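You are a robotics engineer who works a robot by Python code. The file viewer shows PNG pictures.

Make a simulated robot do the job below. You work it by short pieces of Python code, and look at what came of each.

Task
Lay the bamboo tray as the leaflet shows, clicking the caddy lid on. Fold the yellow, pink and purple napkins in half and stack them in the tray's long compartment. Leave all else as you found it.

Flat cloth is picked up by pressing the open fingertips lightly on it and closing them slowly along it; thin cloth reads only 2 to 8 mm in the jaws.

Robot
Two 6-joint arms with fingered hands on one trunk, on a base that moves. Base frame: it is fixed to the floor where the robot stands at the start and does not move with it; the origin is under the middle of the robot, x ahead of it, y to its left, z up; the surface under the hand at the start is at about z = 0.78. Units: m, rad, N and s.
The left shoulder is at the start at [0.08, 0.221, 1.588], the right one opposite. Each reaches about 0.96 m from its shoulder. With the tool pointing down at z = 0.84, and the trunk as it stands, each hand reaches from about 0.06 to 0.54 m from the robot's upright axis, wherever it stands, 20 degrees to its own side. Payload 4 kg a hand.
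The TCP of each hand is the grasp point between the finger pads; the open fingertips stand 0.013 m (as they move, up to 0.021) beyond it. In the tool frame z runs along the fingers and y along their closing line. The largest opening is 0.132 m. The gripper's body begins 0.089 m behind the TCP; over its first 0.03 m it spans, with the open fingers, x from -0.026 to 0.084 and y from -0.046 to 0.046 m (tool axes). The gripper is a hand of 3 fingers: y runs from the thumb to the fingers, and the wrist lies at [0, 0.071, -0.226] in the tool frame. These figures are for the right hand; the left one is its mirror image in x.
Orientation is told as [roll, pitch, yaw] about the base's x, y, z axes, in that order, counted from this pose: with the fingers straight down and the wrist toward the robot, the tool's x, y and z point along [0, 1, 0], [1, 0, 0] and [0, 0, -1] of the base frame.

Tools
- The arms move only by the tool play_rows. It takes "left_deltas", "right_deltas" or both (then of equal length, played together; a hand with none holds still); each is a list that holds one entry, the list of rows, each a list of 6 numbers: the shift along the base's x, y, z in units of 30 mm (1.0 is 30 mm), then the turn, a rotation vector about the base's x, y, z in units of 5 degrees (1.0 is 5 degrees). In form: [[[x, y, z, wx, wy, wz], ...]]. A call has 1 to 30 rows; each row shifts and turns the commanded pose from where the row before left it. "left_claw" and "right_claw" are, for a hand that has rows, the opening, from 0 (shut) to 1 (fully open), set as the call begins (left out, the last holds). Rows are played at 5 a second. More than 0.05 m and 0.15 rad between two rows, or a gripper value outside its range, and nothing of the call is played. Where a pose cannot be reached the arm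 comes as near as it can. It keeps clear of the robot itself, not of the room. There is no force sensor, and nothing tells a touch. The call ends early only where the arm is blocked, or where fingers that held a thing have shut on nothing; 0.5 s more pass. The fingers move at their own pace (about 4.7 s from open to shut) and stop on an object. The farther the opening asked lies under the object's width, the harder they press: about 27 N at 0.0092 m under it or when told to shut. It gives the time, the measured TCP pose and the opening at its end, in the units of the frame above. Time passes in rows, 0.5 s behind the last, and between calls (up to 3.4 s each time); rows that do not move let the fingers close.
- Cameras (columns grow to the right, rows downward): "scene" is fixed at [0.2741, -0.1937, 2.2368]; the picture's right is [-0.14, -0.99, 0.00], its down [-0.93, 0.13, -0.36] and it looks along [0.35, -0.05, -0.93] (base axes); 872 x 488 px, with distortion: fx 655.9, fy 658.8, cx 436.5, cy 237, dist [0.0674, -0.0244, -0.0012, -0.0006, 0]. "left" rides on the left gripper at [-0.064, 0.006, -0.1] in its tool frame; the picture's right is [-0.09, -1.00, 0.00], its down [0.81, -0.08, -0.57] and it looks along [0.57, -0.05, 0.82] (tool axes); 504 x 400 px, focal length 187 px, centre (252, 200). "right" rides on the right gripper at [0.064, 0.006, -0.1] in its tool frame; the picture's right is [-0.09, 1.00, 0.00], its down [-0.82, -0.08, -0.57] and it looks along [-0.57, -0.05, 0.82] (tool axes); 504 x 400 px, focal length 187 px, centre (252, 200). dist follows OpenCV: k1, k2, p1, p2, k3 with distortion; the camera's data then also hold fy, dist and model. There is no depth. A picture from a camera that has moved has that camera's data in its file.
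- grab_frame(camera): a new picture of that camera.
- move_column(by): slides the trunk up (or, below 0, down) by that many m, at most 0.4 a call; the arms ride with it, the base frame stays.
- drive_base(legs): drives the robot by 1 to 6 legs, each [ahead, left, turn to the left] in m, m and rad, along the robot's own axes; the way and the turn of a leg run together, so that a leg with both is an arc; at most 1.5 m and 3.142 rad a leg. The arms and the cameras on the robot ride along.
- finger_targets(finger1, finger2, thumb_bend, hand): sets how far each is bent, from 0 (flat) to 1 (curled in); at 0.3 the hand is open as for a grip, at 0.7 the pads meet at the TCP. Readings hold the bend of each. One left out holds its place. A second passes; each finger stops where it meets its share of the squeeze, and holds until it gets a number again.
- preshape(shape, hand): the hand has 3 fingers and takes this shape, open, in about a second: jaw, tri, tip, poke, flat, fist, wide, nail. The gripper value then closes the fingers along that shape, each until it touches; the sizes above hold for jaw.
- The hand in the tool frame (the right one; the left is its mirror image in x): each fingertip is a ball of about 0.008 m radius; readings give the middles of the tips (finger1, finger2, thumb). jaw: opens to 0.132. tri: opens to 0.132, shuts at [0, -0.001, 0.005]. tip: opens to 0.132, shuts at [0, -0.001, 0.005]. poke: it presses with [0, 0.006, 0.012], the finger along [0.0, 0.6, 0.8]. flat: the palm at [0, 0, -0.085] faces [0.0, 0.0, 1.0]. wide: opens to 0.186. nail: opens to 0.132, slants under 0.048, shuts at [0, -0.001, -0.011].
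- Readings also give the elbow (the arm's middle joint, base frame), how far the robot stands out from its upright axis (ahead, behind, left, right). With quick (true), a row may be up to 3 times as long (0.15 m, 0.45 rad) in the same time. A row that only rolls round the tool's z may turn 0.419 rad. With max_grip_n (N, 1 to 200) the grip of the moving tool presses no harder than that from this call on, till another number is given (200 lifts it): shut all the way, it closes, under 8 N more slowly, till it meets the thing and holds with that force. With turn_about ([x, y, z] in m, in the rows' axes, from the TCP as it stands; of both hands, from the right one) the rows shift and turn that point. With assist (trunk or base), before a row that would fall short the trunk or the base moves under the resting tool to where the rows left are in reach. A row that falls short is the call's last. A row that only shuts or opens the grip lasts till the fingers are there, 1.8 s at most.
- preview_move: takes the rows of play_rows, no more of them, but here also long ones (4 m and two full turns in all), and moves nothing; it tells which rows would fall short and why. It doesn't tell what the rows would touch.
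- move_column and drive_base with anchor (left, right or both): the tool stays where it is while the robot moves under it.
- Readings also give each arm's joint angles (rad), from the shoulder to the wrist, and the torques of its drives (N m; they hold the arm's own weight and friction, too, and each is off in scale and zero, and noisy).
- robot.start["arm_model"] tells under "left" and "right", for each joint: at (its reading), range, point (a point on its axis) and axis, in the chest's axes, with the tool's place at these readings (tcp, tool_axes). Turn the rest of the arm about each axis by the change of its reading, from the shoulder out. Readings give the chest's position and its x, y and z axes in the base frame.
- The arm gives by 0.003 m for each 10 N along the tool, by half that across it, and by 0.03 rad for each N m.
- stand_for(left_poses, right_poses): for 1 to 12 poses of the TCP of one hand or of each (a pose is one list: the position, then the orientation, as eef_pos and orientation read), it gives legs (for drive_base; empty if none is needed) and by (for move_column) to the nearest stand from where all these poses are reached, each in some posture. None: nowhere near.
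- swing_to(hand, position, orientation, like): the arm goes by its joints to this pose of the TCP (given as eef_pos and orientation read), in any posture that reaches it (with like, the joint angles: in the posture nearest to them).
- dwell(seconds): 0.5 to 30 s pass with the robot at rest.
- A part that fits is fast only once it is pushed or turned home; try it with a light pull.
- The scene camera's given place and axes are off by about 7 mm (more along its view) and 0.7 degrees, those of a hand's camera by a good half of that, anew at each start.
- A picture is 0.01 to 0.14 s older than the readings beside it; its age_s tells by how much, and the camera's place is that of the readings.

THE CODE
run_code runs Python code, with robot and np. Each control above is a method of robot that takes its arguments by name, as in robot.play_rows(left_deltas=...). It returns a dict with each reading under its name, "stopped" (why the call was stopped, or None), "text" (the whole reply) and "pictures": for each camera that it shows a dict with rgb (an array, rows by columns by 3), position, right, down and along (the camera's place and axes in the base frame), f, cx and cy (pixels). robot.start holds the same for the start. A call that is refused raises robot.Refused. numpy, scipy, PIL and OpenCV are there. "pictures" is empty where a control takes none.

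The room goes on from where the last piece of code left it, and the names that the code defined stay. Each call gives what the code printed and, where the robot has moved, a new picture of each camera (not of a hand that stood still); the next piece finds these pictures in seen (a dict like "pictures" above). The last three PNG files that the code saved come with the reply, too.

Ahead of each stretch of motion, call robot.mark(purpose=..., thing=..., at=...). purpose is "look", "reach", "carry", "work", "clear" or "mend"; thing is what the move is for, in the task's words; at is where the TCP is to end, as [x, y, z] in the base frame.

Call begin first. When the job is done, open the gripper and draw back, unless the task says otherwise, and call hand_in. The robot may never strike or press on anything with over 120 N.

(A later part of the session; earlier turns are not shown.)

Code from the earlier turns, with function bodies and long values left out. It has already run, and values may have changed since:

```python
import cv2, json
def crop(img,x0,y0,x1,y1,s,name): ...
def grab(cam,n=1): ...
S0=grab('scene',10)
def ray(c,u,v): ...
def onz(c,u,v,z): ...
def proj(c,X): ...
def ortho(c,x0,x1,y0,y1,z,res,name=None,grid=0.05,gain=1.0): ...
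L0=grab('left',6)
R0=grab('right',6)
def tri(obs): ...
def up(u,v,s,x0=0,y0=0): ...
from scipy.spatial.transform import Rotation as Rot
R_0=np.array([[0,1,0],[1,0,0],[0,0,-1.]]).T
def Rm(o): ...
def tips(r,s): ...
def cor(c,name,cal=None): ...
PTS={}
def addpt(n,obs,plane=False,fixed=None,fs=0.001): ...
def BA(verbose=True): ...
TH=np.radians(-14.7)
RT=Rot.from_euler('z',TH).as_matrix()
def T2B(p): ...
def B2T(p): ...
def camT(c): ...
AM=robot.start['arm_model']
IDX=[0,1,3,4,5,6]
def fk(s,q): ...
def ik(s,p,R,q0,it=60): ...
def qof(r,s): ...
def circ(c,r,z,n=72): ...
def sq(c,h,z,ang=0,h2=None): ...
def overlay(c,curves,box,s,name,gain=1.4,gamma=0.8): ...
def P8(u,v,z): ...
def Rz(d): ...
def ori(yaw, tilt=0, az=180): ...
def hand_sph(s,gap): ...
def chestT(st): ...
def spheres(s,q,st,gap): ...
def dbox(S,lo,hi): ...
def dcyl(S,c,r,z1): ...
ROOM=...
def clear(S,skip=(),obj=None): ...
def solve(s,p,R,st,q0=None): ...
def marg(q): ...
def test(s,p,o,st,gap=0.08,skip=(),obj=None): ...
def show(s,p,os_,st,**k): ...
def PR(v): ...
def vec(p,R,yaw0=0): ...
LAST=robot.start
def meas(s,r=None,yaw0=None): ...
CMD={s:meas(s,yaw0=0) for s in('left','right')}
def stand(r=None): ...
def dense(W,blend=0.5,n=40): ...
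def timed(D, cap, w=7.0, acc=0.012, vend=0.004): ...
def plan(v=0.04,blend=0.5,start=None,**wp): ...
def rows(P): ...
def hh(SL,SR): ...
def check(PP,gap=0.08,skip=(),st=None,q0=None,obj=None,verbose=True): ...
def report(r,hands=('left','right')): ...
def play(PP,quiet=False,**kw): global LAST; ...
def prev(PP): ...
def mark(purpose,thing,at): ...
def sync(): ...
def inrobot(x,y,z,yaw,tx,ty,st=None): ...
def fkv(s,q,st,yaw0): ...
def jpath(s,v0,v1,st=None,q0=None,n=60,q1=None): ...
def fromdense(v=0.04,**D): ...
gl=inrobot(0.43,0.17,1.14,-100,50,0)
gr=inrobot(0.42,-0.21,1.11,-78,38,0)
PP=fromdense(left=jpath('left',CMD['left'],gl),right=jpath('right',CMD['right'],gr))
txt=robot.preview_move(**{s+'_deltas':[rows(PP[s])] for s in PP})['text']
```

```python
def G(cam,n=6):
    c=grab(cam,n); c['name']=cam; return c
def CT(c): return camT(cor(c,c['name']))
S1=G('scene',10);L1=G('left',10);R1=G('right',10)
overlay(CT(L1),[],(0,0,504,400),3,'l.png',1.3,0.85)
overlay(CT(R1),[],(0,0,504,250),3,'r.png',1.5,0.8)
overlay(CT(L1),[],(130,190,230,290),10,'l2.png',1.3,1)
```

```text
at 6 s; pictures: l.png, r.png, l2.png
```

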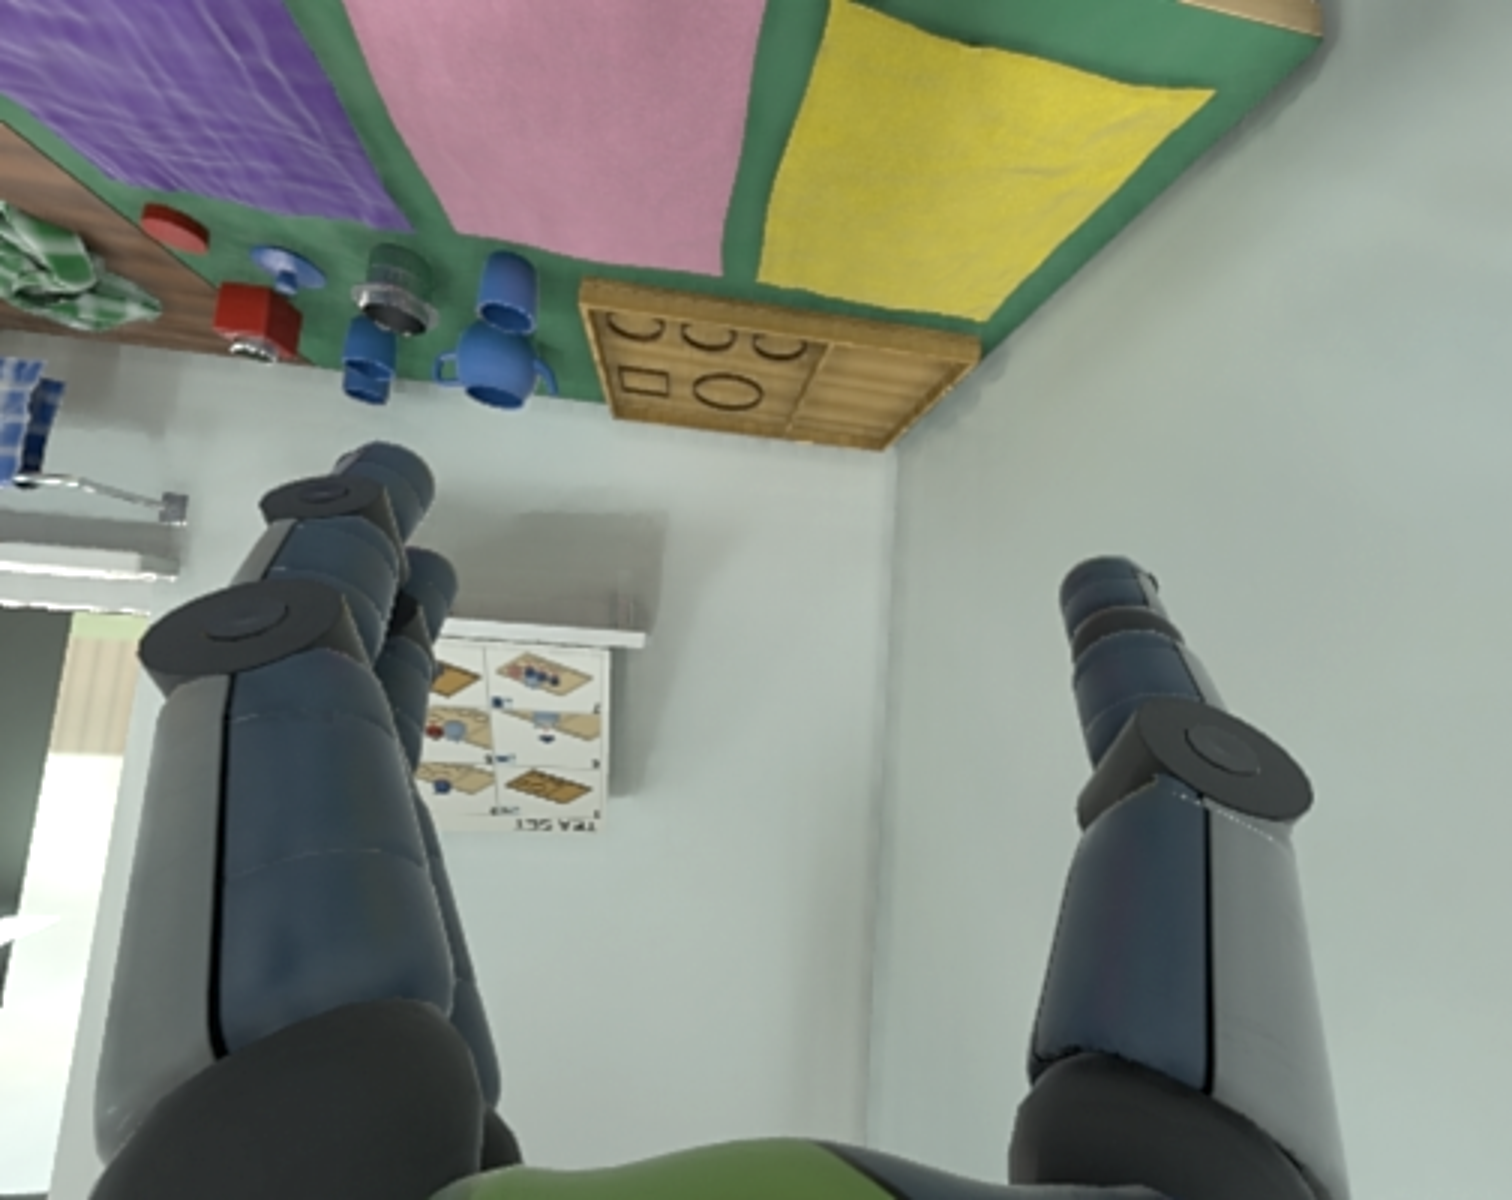

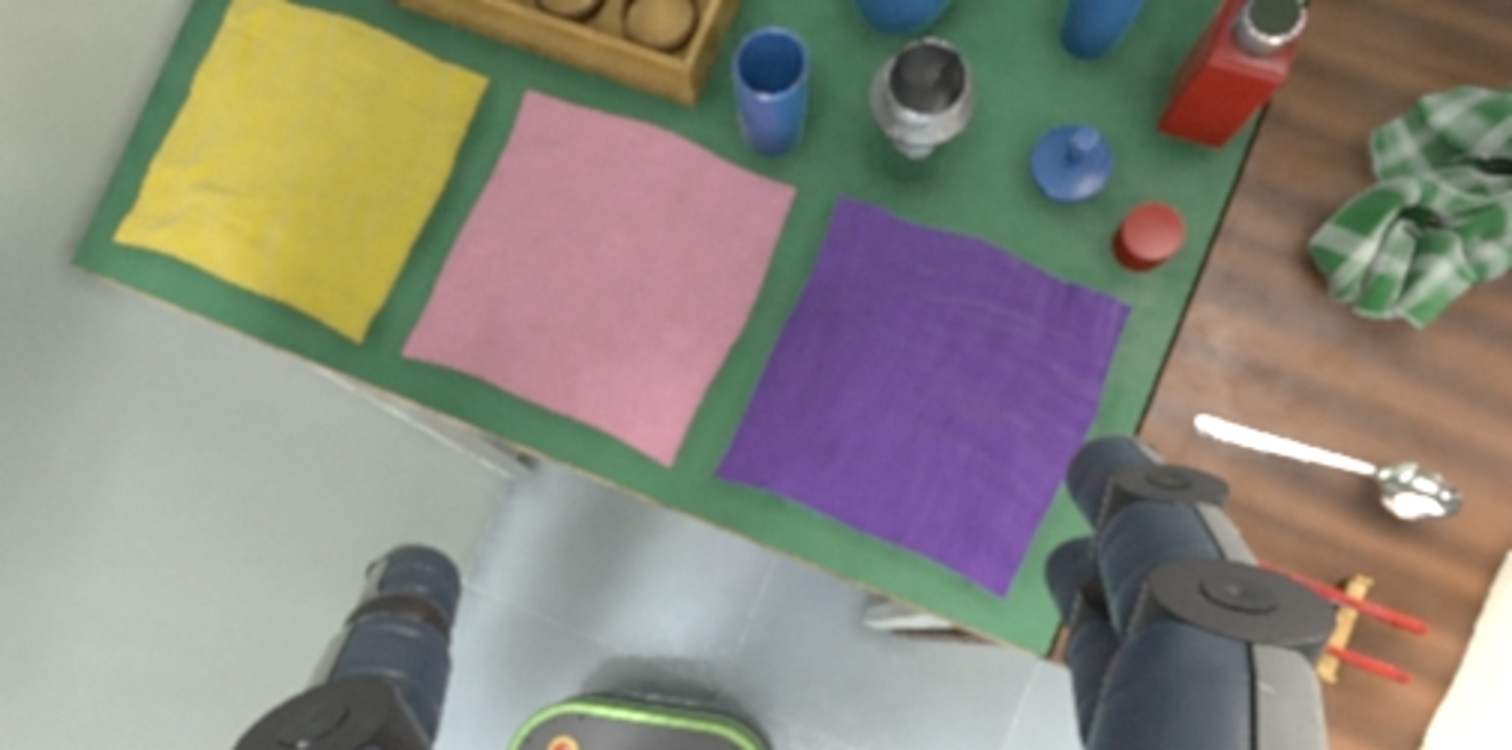

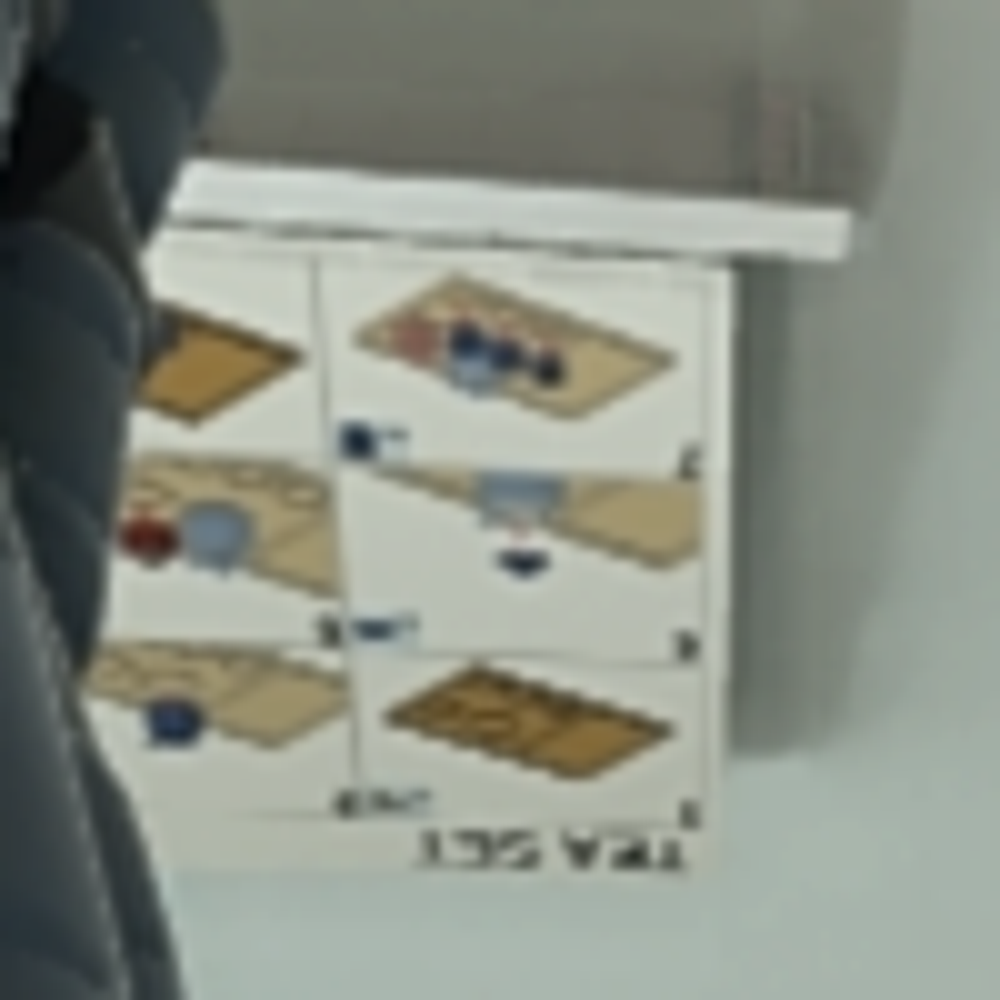

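```python
def snap(c,u,v,w=3):
    g=cv2.GaussianBlur(c['rgb'].astype(np.float32),(0,0),0.6)
    # use the colour direction with most variance in the window
    ui,vi=int(round(u)),int(round(v)); pat=g[max(vi-6,0):vi+7,max(ui-6,0):ui+7].reshape(-1,3); d=np.linalg.svd(pat-pat.mean(0),full_matrices=False)[2][0]
    p=cv2.cornerSubPix((g@d).astype(np.float32),np.array([[[u,v]]],np.float32),(w,w),(-1,-1),(3,40,0.01))[0,0]
    return (float(p[0]),float(p[1])) if np.hypot(p[0]-u,p[1]-v)<2 else (u,v)
PTS={k:v for k,v in PTS.items() if k in('Lthumb','Rthumb','whiteFL','whiteFR')}
sc=dict(yelFL=(159,332.3),yelFR=(267.5,346),yelBR=(293.3,241),yelBL=(189.7,228.5),pinFL=(284.8,346.5),pinFR=(395.3,361.5),pinBR=(412.7,254.5),pinBL=(309,241.5),purFL=(411.8,360.8),purFR=(523,376.5),purBR=(533.8,268.3),purBL=(428.3,254.3),matFL=(139.8,345.3))
l0=dict(pinFR=(845,220),purFL=(873,125),yelFL=(612,830),matFL=(636,849),pinFL=(693,610),yelFR=(683,648))
r0=dict(purFR=(805,274),purBR=(1416,410))
l1=dict(yelFL=(1216,90),yelBL=(984,323),yelBR=(757,281),pinBL=(722,276),pinBR=(456,233),purBL=(415,233),matFL=(1322,37))
r1=dict(yelFL=(113,240),yelFR=(361,344),yelBR=(489,77),pinFL=(402,355),pinFR=(671,467),pinBR=(796,187),pinBL=(527,90),purFL=(715,473),purFR=(1005,597),purBR=(1130,308),purBL=(841,196),matFL=(74,262))
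for n in sc:
    obs=[(S1,*snap(S1,*sc[n]),0.4)]
    for c,d in[(L0,l0),(R0,r0),(L1,l1),(R1,r1)]:
        if n in d: obs.append((c,*snap(c,*up(*d[n],3)),0.5))
    addpt(n,obs,plane=True)
addpt('trayBL',[(S1,*up(268,88,6,170,85),0.6),(L1,*up(884,450,3),0.6)])
addpt('trayBR',[(S1,*up(1308,208,6,170,85),1.0),(L1,*up(612,418,3),0.6)])
addpt('shelfT',[(S1,*up(175,843,8,290,0),0.6),(L1,*up(848,260,10,130,190),0.6)])
addpt('shelfB',[(S1,*up(183,885,8,290,0),0.6),(L1,*up(852,210,10,130,190),0.6)])
ZT=BA()
for n in PTS: print(n,B2T(PTS[n]['X']))
c=CT(L1)
for uv in [(625,570),(612,570),(640,572),(625,625)]:
    d=ray(c,*up(*uv,3)); print(uv,[c['position']+d*(a-c['position'][0])/d[0] for a in(1.148,1.0)])
```

```text
scene [-0.8223 -0.6798  0.0687] [-8.4909 -0.5479 -5.1223]
left [ 0.2279 -0.0171 -0.1164] [ 0.1052 -0.5912  3.643 ]
right [0.0976 0.0484 0.1271] [3.1585 1.4755 0.8055]
whiteFL [ 0.3835 -0.6903  0.7824] [-0.  0.] [0.1 0. ]
whiteFR [ 0.3043 -0.9821  0.7849] [-0.   0.1] [0.2 0. ]
Lthumb [ 0.4871 -0.0468  1.0094] [-0.1 -0.7]
Rthumb [ 0.3579 -0.4244  0.9078] [ 0.2 -0.6]
yelFL [0.6672 0.407  0.7841] [-0.5  0. ] [ 0.6 -0.2] [-0.3  0.2] [0.4 0.1]
yelFR [0.6009 0.1678 0.7839] [-0.1  0. ] [0.  0.1] [0.3 0. ]
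yelBR [0.8423 0.0968 0.7835] [0.1 0. ] [-0.1 -0.3] [-0.3 -0.3]
yelBL [0.9084 0.3348 0.7845] [ 0.3 -0.3] [ 0.8 -0.7]
pinFL [0.5952 0.1312 0.7836] [0.1 0.1] [ 0.1 -0. ] [-0.1 -0.3]
pinFR [ 0.5288 -0.1081  0.7838] [0.  0.1] [-0.  -0.1] [-0.1 -0.1]
pinBR [ 0.7701 -0.1776  0.7834] [-0.1 -0. ] [-0.4  0.1] [-0.2 -0.1]
pinBL [0.836  0.0612 0.7832] [-0.1  0.1] [-0.4  0.1] [-0.1 -0.2]
purFL [ 0.5243 -0.1444  0.7841] [-0.   0.2] [-0.5 -0.3] [-0.5  0.5]
purFR [ 0.4577 -0.3832  0.7838] [-0.1  0.1] [0.3 0. ] [0.1 0.7]
purBR [ 0.6983 -0.4525  0.7843] [ 0.1 -0.2] [-0.2 -0.2] [ 0.  -0.1]
purBL [ 0.766  -0.2149  0.7848] [ 0.  -0.2] [ 0.6 -0.6] [0.3 0.3]
matFL [0.6423 0.4482 0.7816] [0.4 0.1] [0.5 0.7] [0.2 0.8] [-0.1  0.1]
trayBL [1.2373 0.2647 0.8049] [-0. -0.] [-0.1 -0. ]
trayBR [ 1.1205 -0.1592  0.8093] [-0.2 -0.1] [-0.1 -0. ]
shelfT [ 0.9653 -0.026   1.1565] [-0.1 -0. ] [-0.2 -0.1]
shelfB [ 0.9645 -0.0248  1.1391] [0. 0.] [0. 0.]
zt 0.7837662224455525 0.0020028548861895697 cost 22.684916241373728
whiteFL [ 0.5461 -0.5704  0.7824]
whiteFR [ 0.5436 -0.8727  0.7849]
Lthumb [0.4831 0.0783 1.0094]
Rthumb [ 0.4539 -0.3197  0.9078]
yelFL [0.5421 0.563  0.7841]
yelFR [0.5387 0.3148 0.7839]
yelBR [0.7902 0.3074 0.7835]
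yelBL [0.7937 0.5543 0.7845]
pinFL [0.5425 0.2779 0.7836]
pinFR [0.5389 0.0296 0.7838]
pinBR [0.79   0.0236 0.7834]
pinBL [0.7931 0.2714 0.7832]
purFL [ 0.5438 -0.0066  0.7841]
purFR [ 0.54   -0.2545  0.7838]
purBR [ 0.7903 -0.2605  0.7843]
purBL [ 0.7955 -0.0135  0.7848]
matFL [0.5075 0.5965 0.7816]
trayBL [1.1297 0.5701 0.8049]
trayBR [1.1242 0.1303 0.8093]
shelfT [0.9403 0.2198 1.1565]
shelfB [0.9392 0.2207 1.1391]
(625, 570) [array([1.148 , 0.1691, 1.0399]), array([1.    , 0.1843, 1.0589])]
(612, 570) [array([1.148 , 0.1495, 1.0417]), array([1.    , 0.1679, 1.0604])]
(640, 572) [array([1.148 , 0.1922, 1.041 ]), array([1.    , 0.2035, 1.0598])]
(625, 625) [array([1.148 , 0.1768, 1.1251]), array([1.    , 0.1907, 1.1299])]
at 6 s; pictures: none, as the robot has not moved
```

```python
def spheres(s,q,st,gap):
    c,Rc=chestT(st); p,R,pts,axs=fk(s,q); H=hand_sph(s,gap)
    S=[np.c_[p+H[:,:3]@R.T,H[:,3]]]
    sh,el,wr=pts[1],pts[2],pts[4]
    e1=axs[3]; e2=np.cross(axs[4],e1)
    A=[np.r_[wr+k*0.037*axs[4]+0.028*(np.cos(t)*e1+np.sin(t)*e2),0.012] for k in(-1,0,1) for t in np.arange(8)*np.pi/4]
    A+=[np.r_[el+(wr-el)*t,r] for t,r in((0.2,0.055),(0.35,0.046),(0.47,0.038),(0.6,0.038),(0.72,0.04),(0.84,0.044))]
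    A+=[np.r_[el+k*0.025*axs[2],0.068] for k in(-1,1)]
    A+=[np.r_[sh+(el-sh)*t,0.07] for t in(0.25,0.5,0.75)]+[np.r_[sh,0.1]]
    S=np.vstack(S+[np.array(A)]); S[:,:3]=S[:,:3]@Rc.T+c; return S
def hand_sph(s,gap):
    m=1 if s=='right' else -1; S=[]
    tip=np.array([gap/2+0.0085,0.005]); base=np.array([0.027,-0.087])
    f=np.clip(gap/0.132,0,1); mid=np.array([0.032+0.026*f,-0.04-0.008*f]); dis=np.array([tip[0]+0.011-0.016*f,-0.013])
    pl=[(tip,0.008),(dis,0.010),((dis+mid)/2,0.011),(mid,0.012),((mid+base)/2,0.013)]
    for x,sg in[(0.012,1),(-0.012,1),(0,-1)]:
        for p,r in pl: S.append([x,sg*p[0],p[1],r])
    S+=[[0,0.018,-0.105,0.028],[0,-0.018,-0.105,0.028],[0,0,-0.135,0.038],[0,0.025,-0.17,0.036],[0,0.045,-0.195,0.036],[m*0.072,0.006,-0.11,0.018],[m*0.045,0.01,-0.125,0.015],[-m*0.042,0.025,-0.165,0.013]]
    return np.array(S)
def sphcurves(c,S):
    out=[];t=np.linspace(0,2*np.pi,24)[:,None]
    for s in S:
        d=s[:3]-c['position']; d/=np.linalg.norm(d); a=np.cross(d,[1,0,0.1]); a/=np.linalg.norm(a); b=np.cross(d,a)
        out.append(s[:3]+s[3]*(np.cos(t)*a+np.sin(t)*b))
    return out
ST=CT(S1)
overlay(ST,sphcurves(ST,spheres('right',qof(LAST,'right'),stand(),0.132)),(390,350,580,488),6,'a.png')
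st0=stand(robot.start)
overlay(CT(S0),sphcurves(ST,spheres('left',qof(robot.start,'left'),st0,0.132)),(150,220,410,488),4,'b.png')
```

```text
at 6 s; pictures: a.png, b.png
```

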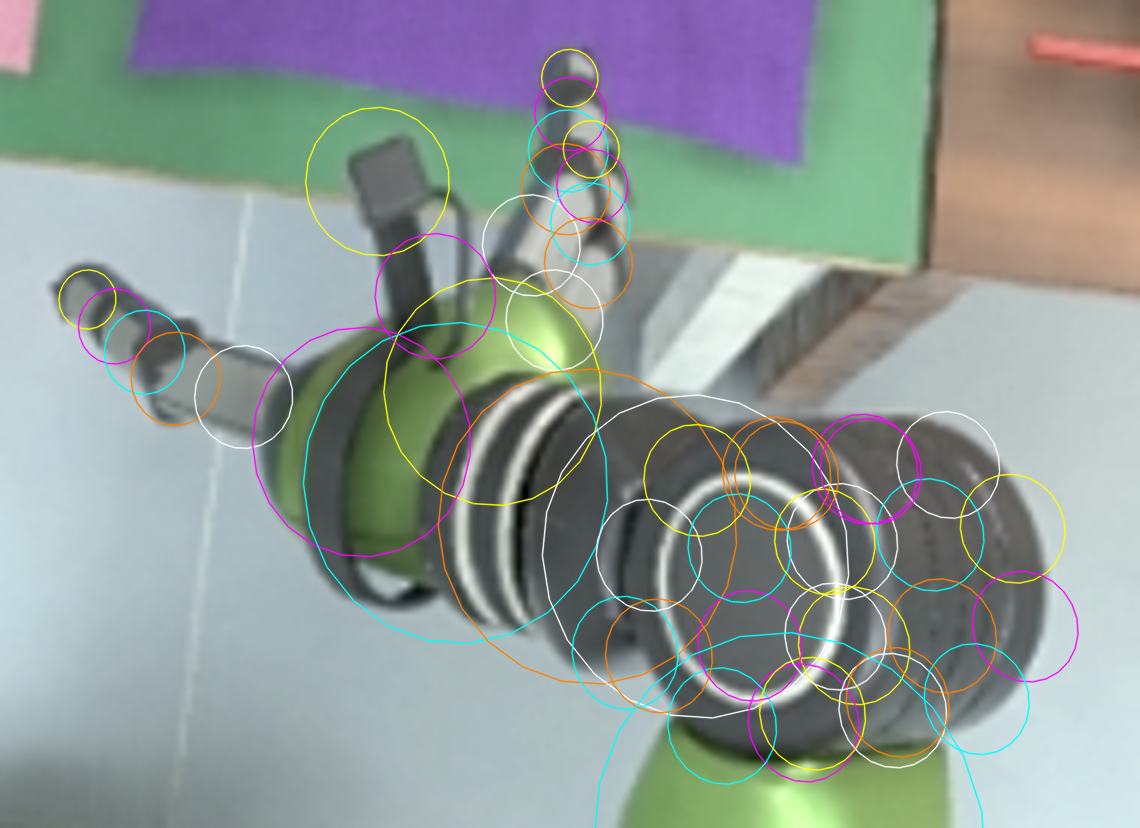

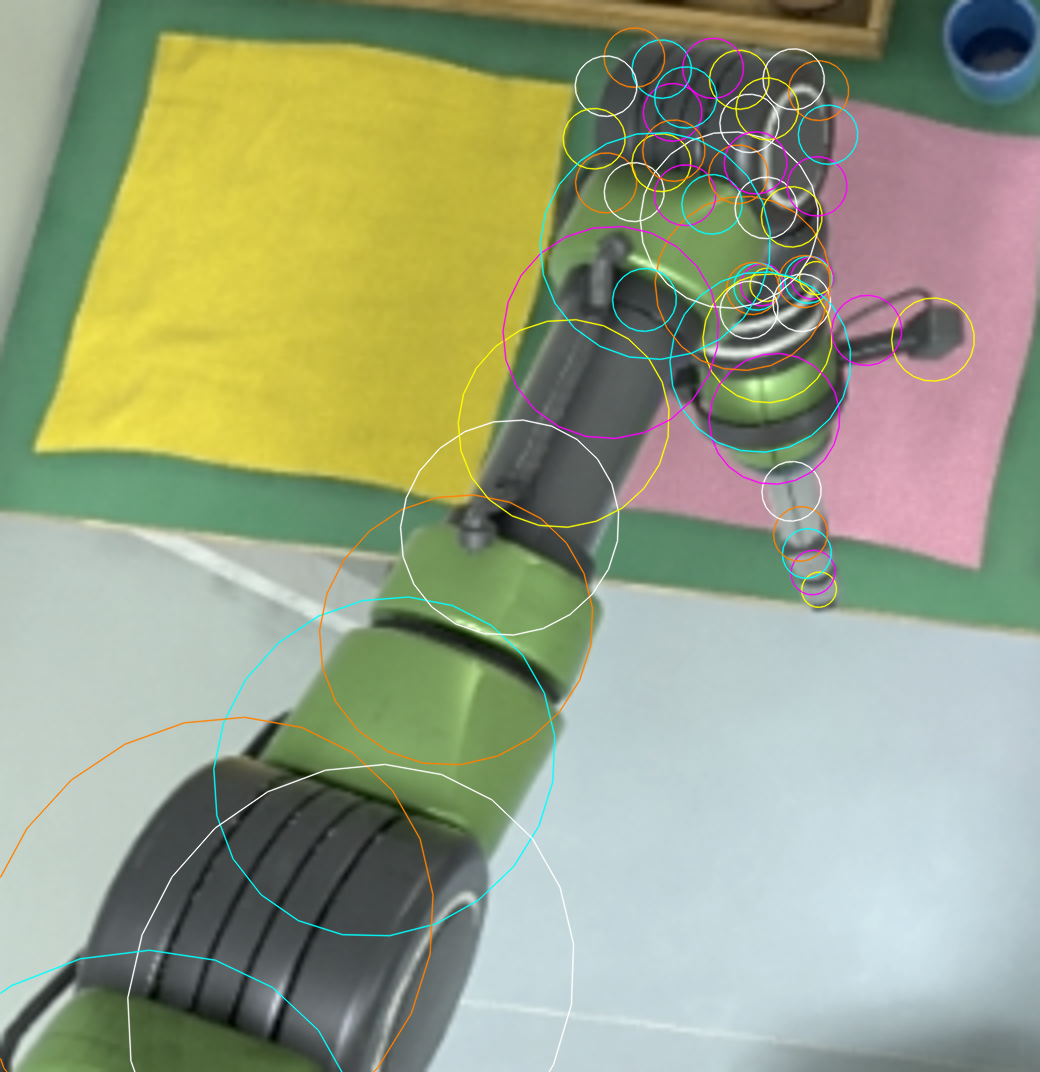

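```python
RT1=CT(R1);LT1=CT(L1)
def t3(s,r=None,l=None):
    o=[(ST,*up(*s,8,380,125))]
    if r: o.append((RT1,*up(*r,3)))
    if l: o.append((LT1,*up(*l,3)))
    return tri(o)
print('cupA rim',*t3((146,827),(771,62),(508,318)))
print('pot rim',*t3((391,350),None,(497,394)))
print('spout',*t3((133,378),None,(552,392)))
print('collar',*t3((541,799),(927,76),(397,320)))
print('flange',*t3((541,818),(922,98),(395,310)))
print('knob',*t3((970,792),(1085,137),(286,286)))
print('lidrim',*t3((968,820),(1072,163),(288,267)))
print('cap top',*t3((1218,957),(1152,231),(173,233)))
print('caddy FL top',*t3((1175,605),(1200,63),(246,318)))
print('caddy FR top',*t3((1362,612),(1283,85),(215,320)))
print('caddy FL bot',*t3((1162,680),(1161,132),(270,288)))
print('caddy FR bot',*t3((1337,690),(1218,147),(220,283)))
print('neck',*t3((1281,508),(1277,12),(253,354)))
overlay(RT1,[],(230,0,450,100),6,'a.png',1.6,0.75)
overlay(LT1,[],(35,55,200,145),9,'b.png',1.4,0.8)
```

```text
cupA rim [0.8339 0.0619 0.8344] [array([-0.4, -0.4]), array([-0. ,  0.3]), array([-0.4, -0.1])]
pot rim [0.9823 0.0089 0.8531] [array([-0.2, -0.1]), array([-0.1, -0.1])]
spout [0.9648 0.0811 0.85  ] [array([0.6, 0.4]), array([0.4, 0.2])]
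collar [ 0.8525 -0.0503  0.8429] [array([-0.4, -0.4]), array([-0. ,  0.3]), array([-0.3, -0.1])]
flange [ 0.8491 -0.0512  0.8333] [array([-0.1,  0.2]), array([ 0.4, -1.1]), array([-0.2, -0.5])]
knob [ 0.8819 -0.1741  0.8086] [array([-0.,  0.]), array([0. , 0.6]), array([0.3, 0.4])]
lidrim [ 0.8815 -0.1753  0.7871] [array([0. , 0.1]), array([0. , 0.2]), array([0.2, 0.1])]
cap top [ 0.845  -0.2513  0.7924] [array([0. , 0.2]), array([0.2, 0.5]), array([0.8, 0.6])]
caddy FL top [ 0.9313 -0.2297  0.832 ] [array([1. , 2.6]), array([1.3, 3.2]), array([4.5, 3.1])]
caddy FR top [ 0.9441 -0.2834  0.8265] [array([0.8, 0.1]), array([-1.6,  1. ]), array([0.3, 0.7])]
caddy FL bot [ 0.9354 -0.2299  0.7819] [array([ 0.3, -0.1]), array([-0.5, -0.5]), array([-0.4, -0.3])]
caddy FR bot [ 0.9369 -0.2791  0.7837] [array([-0.8,  0.1]), array([ 1.4, -0. ]), array([ 0.3, -0.1])]
neck [ 0.9626 -0.2536  0.8512] [array([0.1, 0.1]), array([-0.2,  0.7]), array([0.4, 0.3])]
at 6 s; pictures: a.png, b.png
```

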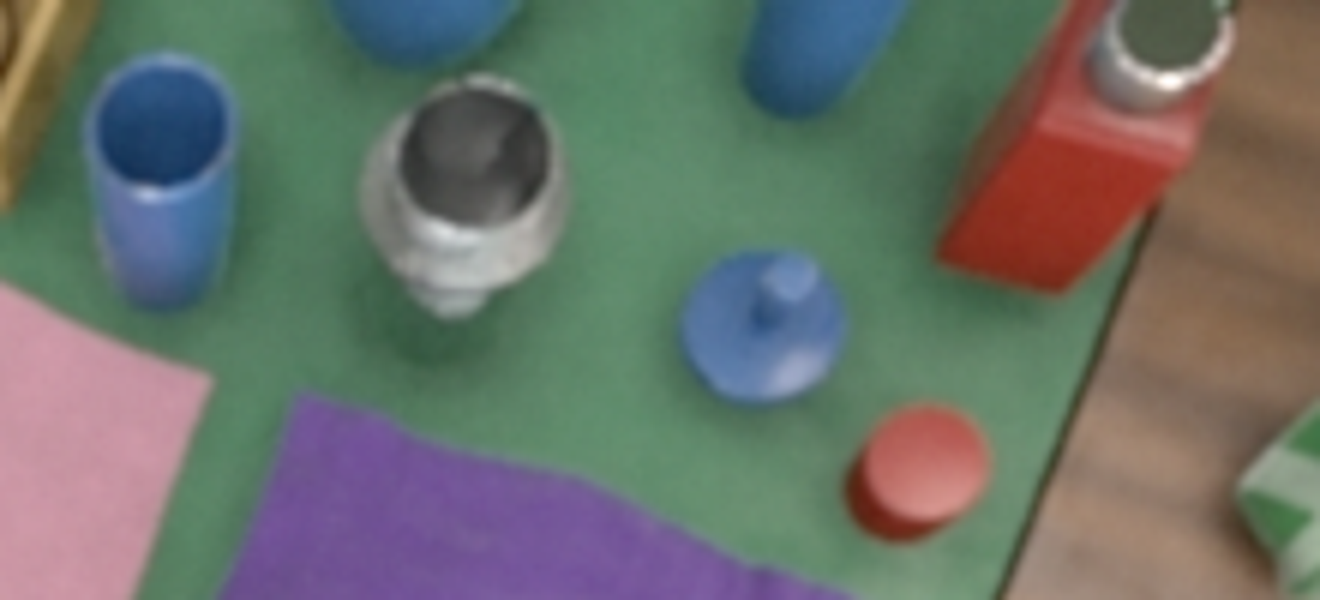

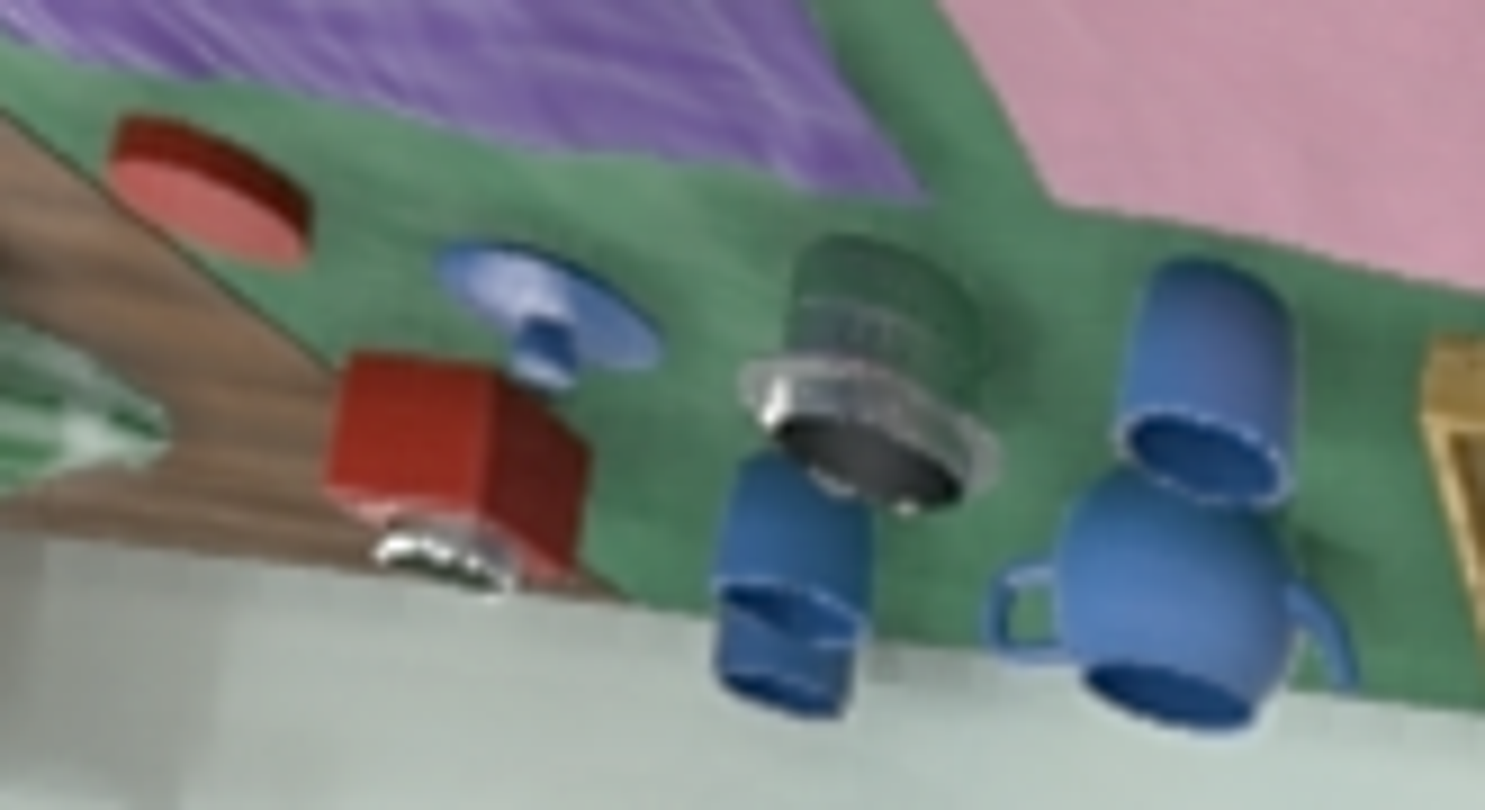

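```python
import time
GEO={}
for s in('left','right'):
    q0=np.array(AM[s]['at'])[IDX]; p,R,pts,axs=fk(s,q0); sh,el,wr=pts[1],pts[2],pts[4]
    u=el-sh; f=wr-el; el_=lambda v:np.arctan2(v[2],np.hypot(v[0],v[1]))
    GEO[s]=dict(q0=q0,sh=sh,l1=np.linalg.norm(u),l2=np.linalg.norm(f),az=np.arctan2(f[1],f[0]),e1=el_(u),e2=el_(f),w=R.T@(wr-p),a6=R.T@axs[5],sg=np.sign(axs[0][2]))
def ikA(s,p,R):
    g=GEO[s]; w=p+R@g['w']-g['sh']; D=np.linalg.norm(w); l1,l2=g['l1'],g['l2']
    if D>l1+l2-1e-3: return None
    az=np.arctan2(w[1],w[0]); e=np.arctan2(w[2],np.hypot(w[0],w[1]))
    e1=e-np.arccos((l1*l1+D*D-l2*l2)/(2*l1*D)); e2=e+np.arccos((l2*l2+D*D-l1*l1)/(2*l2*D))
    q=g['q0'].copy(); q[0]+=g['sg']*(az-g['az']); q[1]+=e1-g['e1']; q[2]+=(e2-e1)-(g['e2']-g['e1'])
    q[3]=0;q[4]=-np.pi/2;q[5]=0
    _,_,_,axs=fk(s,q); a=R@g['a6']; 
    def ang(ax,u,v):
        u=u-ax*(u@ax); v=v-ax*(v@ax); return np.arctan2(ax@np.cross(u,v),u@v)
    q[3]=ang(axs[3],axs[5],a); _,_,_,axs=fk(s,q); q[4]+=ang(axs[4],axs[5],a)
    _,RR,_,axs=fk(s,q); q[5]=ang(axs[5],RR[:,0],R[:,0]); return q
def solve(s,p,R,st,q0=None):
    c,Rc=chestT(st); pc=Rc.T@(np.array(p)-c); Rcc=Rc.T@R
    if q0 is not None: return ik(s,pc,Rcc,q0)
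    q=ikA(s,pc,Rcc)
    if q is None: return np.zeros(6),1.
    return q,max(0,-marg(q))
ROOM['shelf']=([0.938,-0.265,1.138],[1.2,0.221,2])
for i,(a,z) in enumerate([(1.0,1.11),(1.05,1.085),(1.09,1.06),(1.12,1.035)]):
    ROOM['brL%d'%i]=([a,0.145,z],[1.2,0.19,1.14]); ROOM['brR%d'%i]=([a,-0.235,z],[1.2,-0.185,1.14])
OBJ={'pot':([0.982,0.009],0.05,0.855),'handle':([0.993,-0.057],0.015,0.845),'cupA':([0.834,0.062],0.029,0.836),'cupB':([0.997,-0.15],0.029,0.836),'cupC':([1.085,-0.2],0.029,0.836),'caddy':([0.963,-0.254],0.038,0.852),'strainer':([0.851,-0.05],0.039,0.844),'lid':([0.882,-0.175],0.031,0.81),'cap':([0.845,-0.251],0.023,0.795)}
def ev(s,v,st,gap,obj):
    q,e=solve(s,*PR(v),st)
    if e>0: return -1,q,(0,'ik')
    c=clear(spheres(s,q,st,gap),obj=obj); return min(c[0],marg(q)*0.15),q,c
def best(s,p,tx,st,gap,obj,yaws):
    return max([ev(s,[*p,y,tx,0],st,gap,obj)+(y,) for y in yaws],key=lambda t:t[0])
def without(*k): return {a:b for a,b in OBJ.items() if a not in k}
t0=time.time()
for st in [(0.42,0.10,0,1.33),(0.42,0.10,0,1.40),(0.36,0.10,0,1.33),(0.42,0.14,0,1.33),(0.42,0.12,15,1.33),(0.42,0.12,-15,1.33)]:
    print(st)
    o=[]
    for y in(-28,-18,-8):
        for tx in(20,30,40):
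            a=ev('right',[0.982,0.009,0.82,y,tx,0],st,0.125,without('pot','handle')); b=ev('right',[1.027,0.303,0.87,y-102,tx,0],st,0.125,{})
            o.append((round(min(a[0],b[0]),3),y,tx,a[2][1],round(a[0],3),b[2][1],round(b[0],3)))
    print('  pot R',max(o))
    for n,p,p2,sk in[('strainer',(0.851,-0.05,0.85),(1.027,0.303,0.935),('pot','handle','strainer')),('lid',(0.882,-0.175,0.81),(1.027,0.303,0.915),('pot','handle','strainer','lid')),('cupC',(1.085,-0.2,0.83),(0.883,0.27,0.86),tuple(OBJ))]:
        for s,tx,ys in[('left',-20,range(30,170,15)),('right',20,range(-165,-30,15))]:
            a=best(s,p,tx,st,0.07,without(*sk),ys); b=best(s,p2,tx,st,0.07,{},ys); print('  ',n,s,round(a[0],3),a[3],a[2][1],'|',round(b[0],3),b[3],b[2][1])
    for s,tx,y in[('left',-30,90),('right',30,-90),('right',40,-90)]:
        a=ev(s,[0.963,-0.254,0.83,y+5,tx,0],st,0.08,without('caddy','lid')); b=ev(s,[1.028,0.187,0.865,y,tx,0],st,0.08,{}); print('   caddy',s,tx,round(a[0],3),a[2][1],round(b[0],3),b[2][1])
    for tx in(0,-8):
        a=best('left',(0.845,-0.251,0.803),tx,st,0.06,without('caddy','lid','cap'),range(30,170,15)); b=best('left',(1.028,0.187,0.882),tx,st,0.05,{},range(60,170,10)); print('   cap',tx,round(a[0],3),a[3],a[2][1],'|',round(b[0],3),b[3],b[2][1])
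print(time.time()-t0)
```

```text
(0.42, 0.1, 0, 1.33)
  pot R (-1, -8, 40, 'ik', -1, 'shelf', np.float64(0.065))
   strainer left 0.055 165 cupA | 0.049 105 shelf
   strainer right 0.044 -135 cupA | 0.047 -165 shelf
   lid left 0.031 105 cap | 0.056 105 shelf
   lid right 0.024 -165 cap | 0.051 -165 shelf
   cupC left -1 30 ik | 0.053 105 table
   cupC right 0.023 -135 brR0 | 0.082 -90 table
   caddy left -30 0.023 cupB 0.033 shelf
   caddy right 30 0.026 towel 0.038 shelf
   caddy right 40 0.028 cupB 0.075 shelf
   cap 0 0.06 60 table | -0.005 90 shelf
   cap -8 0.059 30 table | 0.003 70 shelf
(0.42, 0.1, 0, 1.4)
  pot R (np.float64(0.001), -28, 40, 'strainer', np.float64(0.011), 'back', np.float64(0.001))
   strainer left 0.055 165 cupA | 0.065 105 shelf
   strainer right 0.056 -135 cupA | 0.053 -165 shelf
   lid left 0.031 105 cap | 0.073 105 shelf
   lid right 0.024 -165 cap | 0.053 -165 shelf
   cupC left -1 30 ik | 0.078 105 table
   cupC right 0.023 -135 brR0 | 0.093 -90 shelf
   caddy left -30 -1 ik 0.031 shelf
   caddy right 30 0.029 cupB 0.035 shelf
   caddy right 40 0.028 cupB 0.074 shelf
   cap 0 0.06 90 table | -0.006 90 shelf
   cap -8 0.059 60 table | 0.001 70 shelf
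(0.36, 0.1, 0, 1.33)
  pot R (-1, -8, 40, 'ik', -1, 'shelf', np.float64(0.075))
   strainer left 0.052 165 cupA | 0.059 105 shelf
   strainer right 0.056 -135 cupA | 0.059 -165 shelf
   lid left 0.031 105 cap | 0.065 105 shelf
   lid right 0.024 -165 cap | 0.011 -150 shelf
   cupC left -1 30 ik | 0.073 120 table
   cupC right 0.023 -135 brR0 | 0.095 -90 shelf
   caddy left -30 -1 ik 0.032 shelf
   caddy right 30 0.029 towel 0.035 shelf
   caddy right 40 0.028 cupB 0.074 shelf
   cap 0 0.06 90 table | -0.006 90 shelf
   cap -8 0.059 60 table | 0.002 70 shelf
(0.42, 0.14, 0, 1.33)
  pot R (-1, -8, 40, 'ik', -1, 'shelf', np.float64(0.076))
   strainer left 0.055 165 cupA | 0.055 105 shelf
   strainer right 0.042 -150 cupA | 0.033 -165 shelf
   lid left 0.031 105 cap | 0.062 105 shelf
   lid right 0.025 -165 cap | 0.038 -165 shelf
   cupC left -1 30 ik | 0.058 90 table
   cupC right 0.02 -135 brR0 | 0.076 -75 table
   caddy left -30 -1 ik 0.034 shelf
   caddy right 30 0.019 towel 0.036 shelf
   caddy right 40 0.028 cupB 0.074 shelf
   cap 0 0.06 90 table | -0.007 90 shelf
   cap -8 0.059 60 table | 0.002 60 shelf
(0.42, 0.12, 15, 1.33)
  pot R (-1, -8, 40, 'ik', -1, 'shelf', np.float64(0.067))
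   strainer left 0.055 165 cupA | 0.063 105 shelf
   strainer right 0.034 -90 cupA | 0.031 -165 shelf
   lid left 0.031 105 cap | 0.07 105 shelf
   lid right 0.025 -165 cap | 0.035 -165 shelf
   cupC left -1 30 ik | 0.072 120 table
   cupC right 0.019 -135 brR0 | 0.068 -75 table
   caddy left -30 -1 ik 0.032 shelf
   caddy right 30 0.006 cupB 0.037 shelf
   caddy right 40 0.019 cupB 0.067 table
   cap 0 -1 30 ik | -0.007 90 shelf
   cap -8 0.047 105 table | 0.001 70 shelf
(0.42, 0.12, -15, 1.33)
  pot R (-1, -8, 40, 'ik', -1, 'shelf', np.float64(0.077))
   strainer left 0.055 165 cupA | 0.047 120 shelf
   strainer right 0.056 -135 cupA | 0.055 -165 shelf
   lid left 0.029 105 cap | 0.05 120 shelf
   lid right 0.024 -165 cap | 0.058 -165 shelf
   cupC left 0.018 105 back | 0.039 90 table
   cupC right 0.023 -135 brR0 | 0.095 -90 table
   caddy left -30 0.023 cupB 0.034 shelf
   caddy right 30 0.029 towel 0.035 shelf
   caddy right 40 0.029 cupB 0.073 shelf
   cap 0 0.06 30 table | -0.005 90 shelf
   cap -8 0.059 30 table | 0.001 70 shelf
0.8653111457824707
at 6 s; pictures: none, as the robot has not moved
```

```python
def potpath(s,y,tx,ty,st):
    worst=9; why=''; qp=None
    for k,(p,dy) in enumerate([([0.982,0.009,0.825],0),([0.982,0.009,0.865],0),([0.99,0.1,0.87],-30),([1.0,0.2,0.87],-70),([1.027,0.303,0.87],-103),([1.027,0.303,0.833],-103)]):
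        c,q,w=ev(s,[*p,y+dy,tx,ty],st,0.125 if k in(0,5) else 0.1,without('pot','handle'))
        if c<0: return (-1,'')
        if qp is not None and np.abs(q-qp).max()>2.2: return (-1,'')
        qp=q
        if c<worst: worst=c; why='%d %s %.2f'%(k,w[1],marg(q))
    return (round(float(worst),3),why)
for st in [(0.42,0.10,0,1.35),(0.42,0.10,0,1.42),(0.42,0.14,0,1.38),(0.45,0.12,0,1.38),(0.42,0.12,10,1.38)]:
    print(st)
    for s in('left','right'):
        o=[]
        for y0 in(13,193):
            for dy in(-35,-20,-10,0,15,30):
                for tx in(-40,-30,-20,-10,0,10,20,30,40):
                    for ty in(0,-15):
                        o.append(potpath(s,y0+dy,tx,ty,st)+(y0+dy,tx,ty))
        o.sort(reverse=True); print('  ',s,[x for x in o if x[-1]==0][:3],[x for x in o if x[-1]!=0][:2])
```

```text
(0.42, 0.1, 0, 1.35)
   left [(-1, '', 223, 40, 0), (-1, '', 223, 30, 0), (-1, '', 223, 20, 0)] [(-1, '', 223, 40, -15), (-1, '', 223, 30, -15)]
   right [(-1, '', 223, 40, 0), (-1, '', 223, 30, 0), (-1, '', 223, 20, 0)] [(0.018, '1 shelf 0.23', 173, -30, -15), (0.009, '0 cupB 0.14', 173, -40, -15)]
(0.42, 0.1, 0, 1.42)
   left [(-1, '', 223, 40, 0), (-1, '', 223, 30, 0), (-1, '', 223, 20, 0)] [(-1, '', 223, 40, -15), (-1, '', 223, 30, -15)]
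   right [(-1, '', 223, 40, 0), (-1, '', 223, 30, 0), (-1, '', 223, 20, 0)] [(-1, '', 223, 40, -15), (-1, '', 223, 30, -15)]
(0.42, 0.14, 0, 1.38)
   left [(-1, '', 223, 40, 0), (-1, '', 223, 30, 0), (-1, '', 223, 20, 0)] [(-1, '', 223, 40, -15), (-1, '', 223, 30, -15)]
   right [(-1, '', 223, 40, 0), (-1, '', 223, 30, 0), (-1, '', 223, 20, 0)] [(0.01, '0 cupB 0.07', 173, -30, -15), (0.001, '0 cupB 0.00', 173, -40, -15)]
(0.45, 0.12, 0, 1.38)
   left [(-1, '', 223, 40, 0), (-1, '', 223, 30, 0), (-1, '', 223, 20, 0)] [(-1, '', 223, 40, -15), (-1, '', 223, 30, -15)]
   right [(-1, '', 223, 40, 0), (-1, '', 223, 30, 0), (-1, '', 223, 20, 0)] [(0.018, '4 shelf 0.12', 158, -30, -15), (0.017, '1 shelf 0.17', 173, -30, -15)]
(0.42, 0.12, 10, 1.38)
   left [(-1, '', 223, 40, 0), (-1, '', 223, 30, 0), (-1, '', 223, 20, 0)] [(-1, '', 223, 40, -15), (-1, '', 223, 30, -15)]
   right [(-1, '', 223, 40, 0), (-1, '', 223, 30, 0), (-1, '', 223, 20, 0)] [(0.014, '4 table 0.09', 158, -40, -15), (0.012, '0 cupB 0.08', 173, -30, -15)]
at 6 s; pictures: none, as the robot has not moved
```

```python
res=[]
t0=time.time()
for a in(0.40,0.47):
  for b in(0.07,0.14):
    for hd in(-10,10):
      for z in(1.38,1.46,1.52,1.58):
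        st=(a,b,hd,z)
        for s in('left','right'):
            o=[]
            for y0 in(13,193):
                for dy in(-35,-20,-10,0,15,30):
                    for tx in(-40,-30,-20,0,20,30,40):
                        for ty in(0,-12):
                            o.append(potpath(s,y0+dy,tx,ty,st)+(y0+dy,tx,ty,s,st))
            o.sort(reverse=True); res+=[x for x in o if x[4]==0][:1]+[x for x in o if x[4]!=0][:1]
res.sort(reverse=True)
for x in [x for x in res if x[4]==0][:12]+[x for x in res if x[4]!=0][:12]: print(x)
print(time.time()-t0)
```

```text
(-1, '', 223, 40, 0, 'right', (0.47, 0.14, 10, 1.58))
(-1, '', 223, 40, 0, 'right', (0.47, 0.14, 10, 1.52))
(-1, '', 223, 40, 0, 'right', (0.47, 0.14, 10, 1.46))
(-1, '', 223, 40, 0, 'right', (0.47, 0.14, 10, 1.38))
(-1, '', 223, 40, 0, 'right', (0.47, 0.14, -10, 1.58))
(-1, '', 223, 40, 0, 'right', (0.47, 0.14, -10, 1.52))
(-1, '', 223, 40, 0, 'right', (0.47, 0.14, -10, 1.46))
(-1, '', 223, 40, 0, 'right', (0.47, 0.14, -10, 1.38))
(-1, '', 223, 40, 0, 'right', (0.47, 0.07, 10, 1.58))
(-1, '', 223, 40, 0, 'right', (0.47, 0.07, 10, 1.52))
(-1, '', 223, 40, 0, 'right', (0.47, 0.07, 10, 1.46))
(-1, '', 223, 40, 0, 'right', (0.47, 0.07, 10, 1.38))
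(0.021, '4 shelf 0.14', 158, -30, -12, 'right', (0.47, 0.14, 10, 1.46))
(0.013, '0 strainer 0.09', 173, -30, -12, 'right', (0.47, 0.14, -10, 1.38))
(0.01, '4 back 0.07', 158, -30, -12, 'right', (0.4, 0.14, 10, 1.38))
(0.01, '0 cupB 0.13', 173, -40, -12, 'right', (0.47, 0.07, 10, 1.38))
(0.007, '2 shelf 0.47', -7, 30, -12, 'right', (0.47, 0.14, 10, 1.52))
(0.004, '1 shelf 0.02', 13, 40, -12, 'right', (0.47, 0.07, 10, 1.52))
(-1, '', 223, 40, -12, 'right', (0.47, 0.14, 10, 1.58))
(-1, '', 223, 40, -12, 'right', (0.47, 0.14, 10, 1.38))
(-1, '', 223, 40, -12, 'right', (0.47, 0.14, -10, 1.58))
(-1, '', 223, 40, -12, 'right', (0.47, 0.14, -10, 1.52))
(-1, '', 223, 40, -12, 'right', (0.47, 0.14, -10, 1.46))
(-1, '', 223, 40, -12, 'right', (0.47, 0.07, 10, 1.58))
13.261985063552856
at 6 s; pictures: none, as the robot has not moved
```

```python
def det(s,y,tx,ty,st,st2=None):
    print(s,y,tx,ty,st)
    for k,(p,dy) in enumerate([([0.982,0.009,0.825],0),([0.982,0.009,0.865],0),([1.0,0.2,0.87],-70),([1.027,0.303,0.87],-103),([1.027,0.303,0.833],-103)]):
        s_=st if (k<2 or st2 is None) else st2
        q,e=solve(s,*PR([*p,y+dy,tx,ty]),s_); c=clear(spheres(s,q,s_,0.12),obj=without('pot','handle')); print('   ',q.round(2),round(e,2),round(c[0],3),c[1])
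det('right',170,-30,0,(0.45,0.14,10,1.35))
det('right',-17,30,0,(0.45,0.1,0,1.48))
det('left',-17,40,0,(0.45,0.1,0,1.48))
det('left',163,-30,0,(0.45,0.1,0,1.35))
det('left',163,-30,0,(0.45,0.07,-40,1.35))
```

```text
right 170 -30 0 (0.45, 0.14, 10, 1.35)
    [ 0.26 -0.13  1.95  0.38 -1.06 -2.91] 0 0.031 strainer
    [ 0.26 -0.11  2.05  0.36 -1.17 -2.86] 0 0.042 strainer
    [-0.61  0.18  1.72 -0.89 -1.85 -1.05] 0 0.043 shelf
    [-0.71  0.69  0.93 -0.71 -2.15 -0.32] 0.14 0.074 back
    [-0.71  0.71  0.79 -0.66 -2.05 -0.23] 0.05 0.054 table
right -17 30 0 (0.45, 0.1, 0, 1.48)
    [-0.    0.36  0.97  0.63 -1.9   0.13] 0 0.042 strainer
    [-0.    0.32  1.15  0.66 -2.01  0.22] 0.01 0.019 shelf
    [-0.59  0.16  1.38  0.51 -0.82  1.7 ] 0 0.045 shelf
    [-0.85  0.56  0.77 -0.48 -0.57  3.06] 0.05 0.058 shelf
    [-0.85  0.67  0.45 -0.7  -0.4  -2.98] 0 0.074 shelf
left -17 40 0 (0.45, 0.1, 0, 1.48)
    [0. 0. 0. 0. 0. 0.] 1.0 -0.059 table
    [0. 0. 0. 0. 0. 0.] 1.0 -0.059 table
    [-0.54  0.03  1.47 -0.95 -1.48 -0.63] 0 0.067 shelf
    [-0.02 -0.1   1.61 -0.55 -0.68 -1.53] 0 0.07 table
    [-0.02 -0.08  1.48 -0.63 -0.59 -1.43] 0 0.033 table
left 163 -30 0 (0.45, 0.1, 0, 1.35)
    [-0.85  0.43  1.25 -0.76 -1.29 -2.71] 0 0.032 strainer
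    [-0.85  0.43  1.35 -0.74 -1.37 -2.79] 0 0.04 shelf
    [-0.16 -0.03  1.98  0.6  -1.34  1.64] 0 0.048 shelf
    [ 0.22  0.2   1.7   0.9  -1.94  0.96] 0 0.068 back
    [ 0.22  0.18  1.62  0.87 -1.88  0.88] 0 0.068 back
left 163 -30 0 (0.45, 0.07, -40, 1.35)
    [-0.17 -0.07  1.89 -0.74 -1.41 -2.8 ] 0 0.032 strainer
    [-0.17 -0.05  1.99 -0.73 -1.5  -2.88] 0 0.039 shelf
    [ 1.01 -0.35  2.27  0.8  -1.61  1.28] 0 0.042 shelf
    [ 1.33  0.05  1.89  0.92 -2.27  0.72] 0.27 0.068 back
    [ 1.33  0.03  1.81  0.85 -2.21  0.62] 0.2 0.068 back
at 6 s; pictures: none, as the robot has not moved
```

```python
def potpath(s,y,tx,ty,st):
    worst=9; why=''; qp=None
    for k,(p,dy) in enumerate([([0.982,0.009,0.823],0),([0.982,0.012,0.84],-8),([0.975,0.06,0.865],-35),([0.99,0.2,0.868],-75),([1.027,0.303,0.85],-103),([1.027,0.303,0.83],-103)]):
        c,q,w=ev(s,[*p,y+dy,tx,ty],st,0.125 if k in(0,5) else 0.1,without('pot','handle'))
        if c<0: return (-1,'')
        if qp is not None and np.abs(q-qp).max()>2.2: return (-1,'')
        qp=q
        if c<worst: worst=c; why='%d %s %.2f'%(k,w[1],marg(q))
    return (round(float(worst),3),why)
res=[]
for a in(0.40,0.44,0.48):
  for b in(0.08,0.13,0.18):
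    for hd in(0,12,25):
      for z in(1.38,1.42,1.46,1.50,1.54):
        st=(a,b,hd,z); o=[]
        for y in(-22,-15,-7,0,7,13):
            for tx in(20,25,30,35,40,45):
                for ty in(0,-6):
                    o.append(potpath('right',y,tx,ty,st)+(y,tx,ty,st))
        o.sort(reverse=True); res+=[x for x in o if x[4]==0][:1]+[x for x in o if x[4]!=0][:1]
res.sort(reverse=True)
for x in [x for x in res if x[4]==0][:12]+[x for x in res if x[4]!=0][:12]: print(x)
```

```text
(0.014, '1 shelf 0.09', -7, 35, 0, (0.4, 0.13, 12, 1.5))
(0.014, '1 shelf 0.09', -15, 30, 0, (0.44, 0.18, 0, 1.5))
(0.013, '1 shelf 0.09', -7, 30, 0, (0.48, 0.13, 12, 1.54))
(0.012, '0 shelf 0.17', -7, 30, 0, (0.44, 0.13, 0, 1.5))
(0.011, '2 shelf 0.36', -7, 25, 0, (0.48, 0.08, 0, 1.5))
(0.011, '2 shelf 0.36', -15, 25, 0, (0.4, 0.13, 25, 1.54))
(0.011, '2 shelf 0.35', -7, 25, 0, (0.44, 0.08, 25, 1.54))
(0.011, '2 shelf 0.35', -22, 25, 0, (0.4, 0.18, 12, 1.5))
(0.011, '2 shelf 0.32', -15, 25, 0, (0.4, 0.13, 0, 1.46))
(0.011, '1 shelf 0.08', -15, 25, 0, (0.48, 0.18, 12, 1.54))
(0.011, '1 shelf 0.07', -22, 25, 0, (0.4, 0.18, 0, 1.46))
(0.01, '1 shelf 0.07', -7, 30, 0, (0.44, 0.08, 12, 1.5))
(0.02, '0 shelf 0.22', -7, 35, -6, (0.44, 0.18, 12, 1.54))
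(0.019, '1 shelf 0.13', 0, 35, -6, (0.44, 0.13, 0, 1.5))
(0.018, '1 shelf 0.12', 0, 35, -6, (0.48, 0.13, 12, 1.54))
(0.018, '1 shelf 0.12', -15, 30, -6, (0.4, 0.18, 12, 1.5))
(0.017, '5 table 0.12', -7, 35, -6, (0.4, 0.13, 12, 1.5))
(0.017, '2 shelf 0.39', -15, 30, -6, (0.4, 0.18, 25, 1.54))
(0.017, '1 shelf 0.11', -7, 35, -6, (0.44, 0.18, 0, 1.5))
(0.016, '1 strainer 0.10', -7, 35, -6, (0.4, 0.13, 0, 1.46))
(0.016, '1 strainer 0.10', -15, 35, -6, (0.4, 0.18, 0, 1.46))
(0.015, '2 shelf 0.39', 0, 30, -6, (0.48, 0.08, 25, 1.54))
(0.015, '2 shelf 0.39', -7, 30, -6, (0.48, 0.18, 0, 1.54))
(0.015, '2 shelf 0.38', 0, 30, -6, (0.44, 0.08, 25, 1.54))
at 6 s; pictures: none, as the robot has not moved
```

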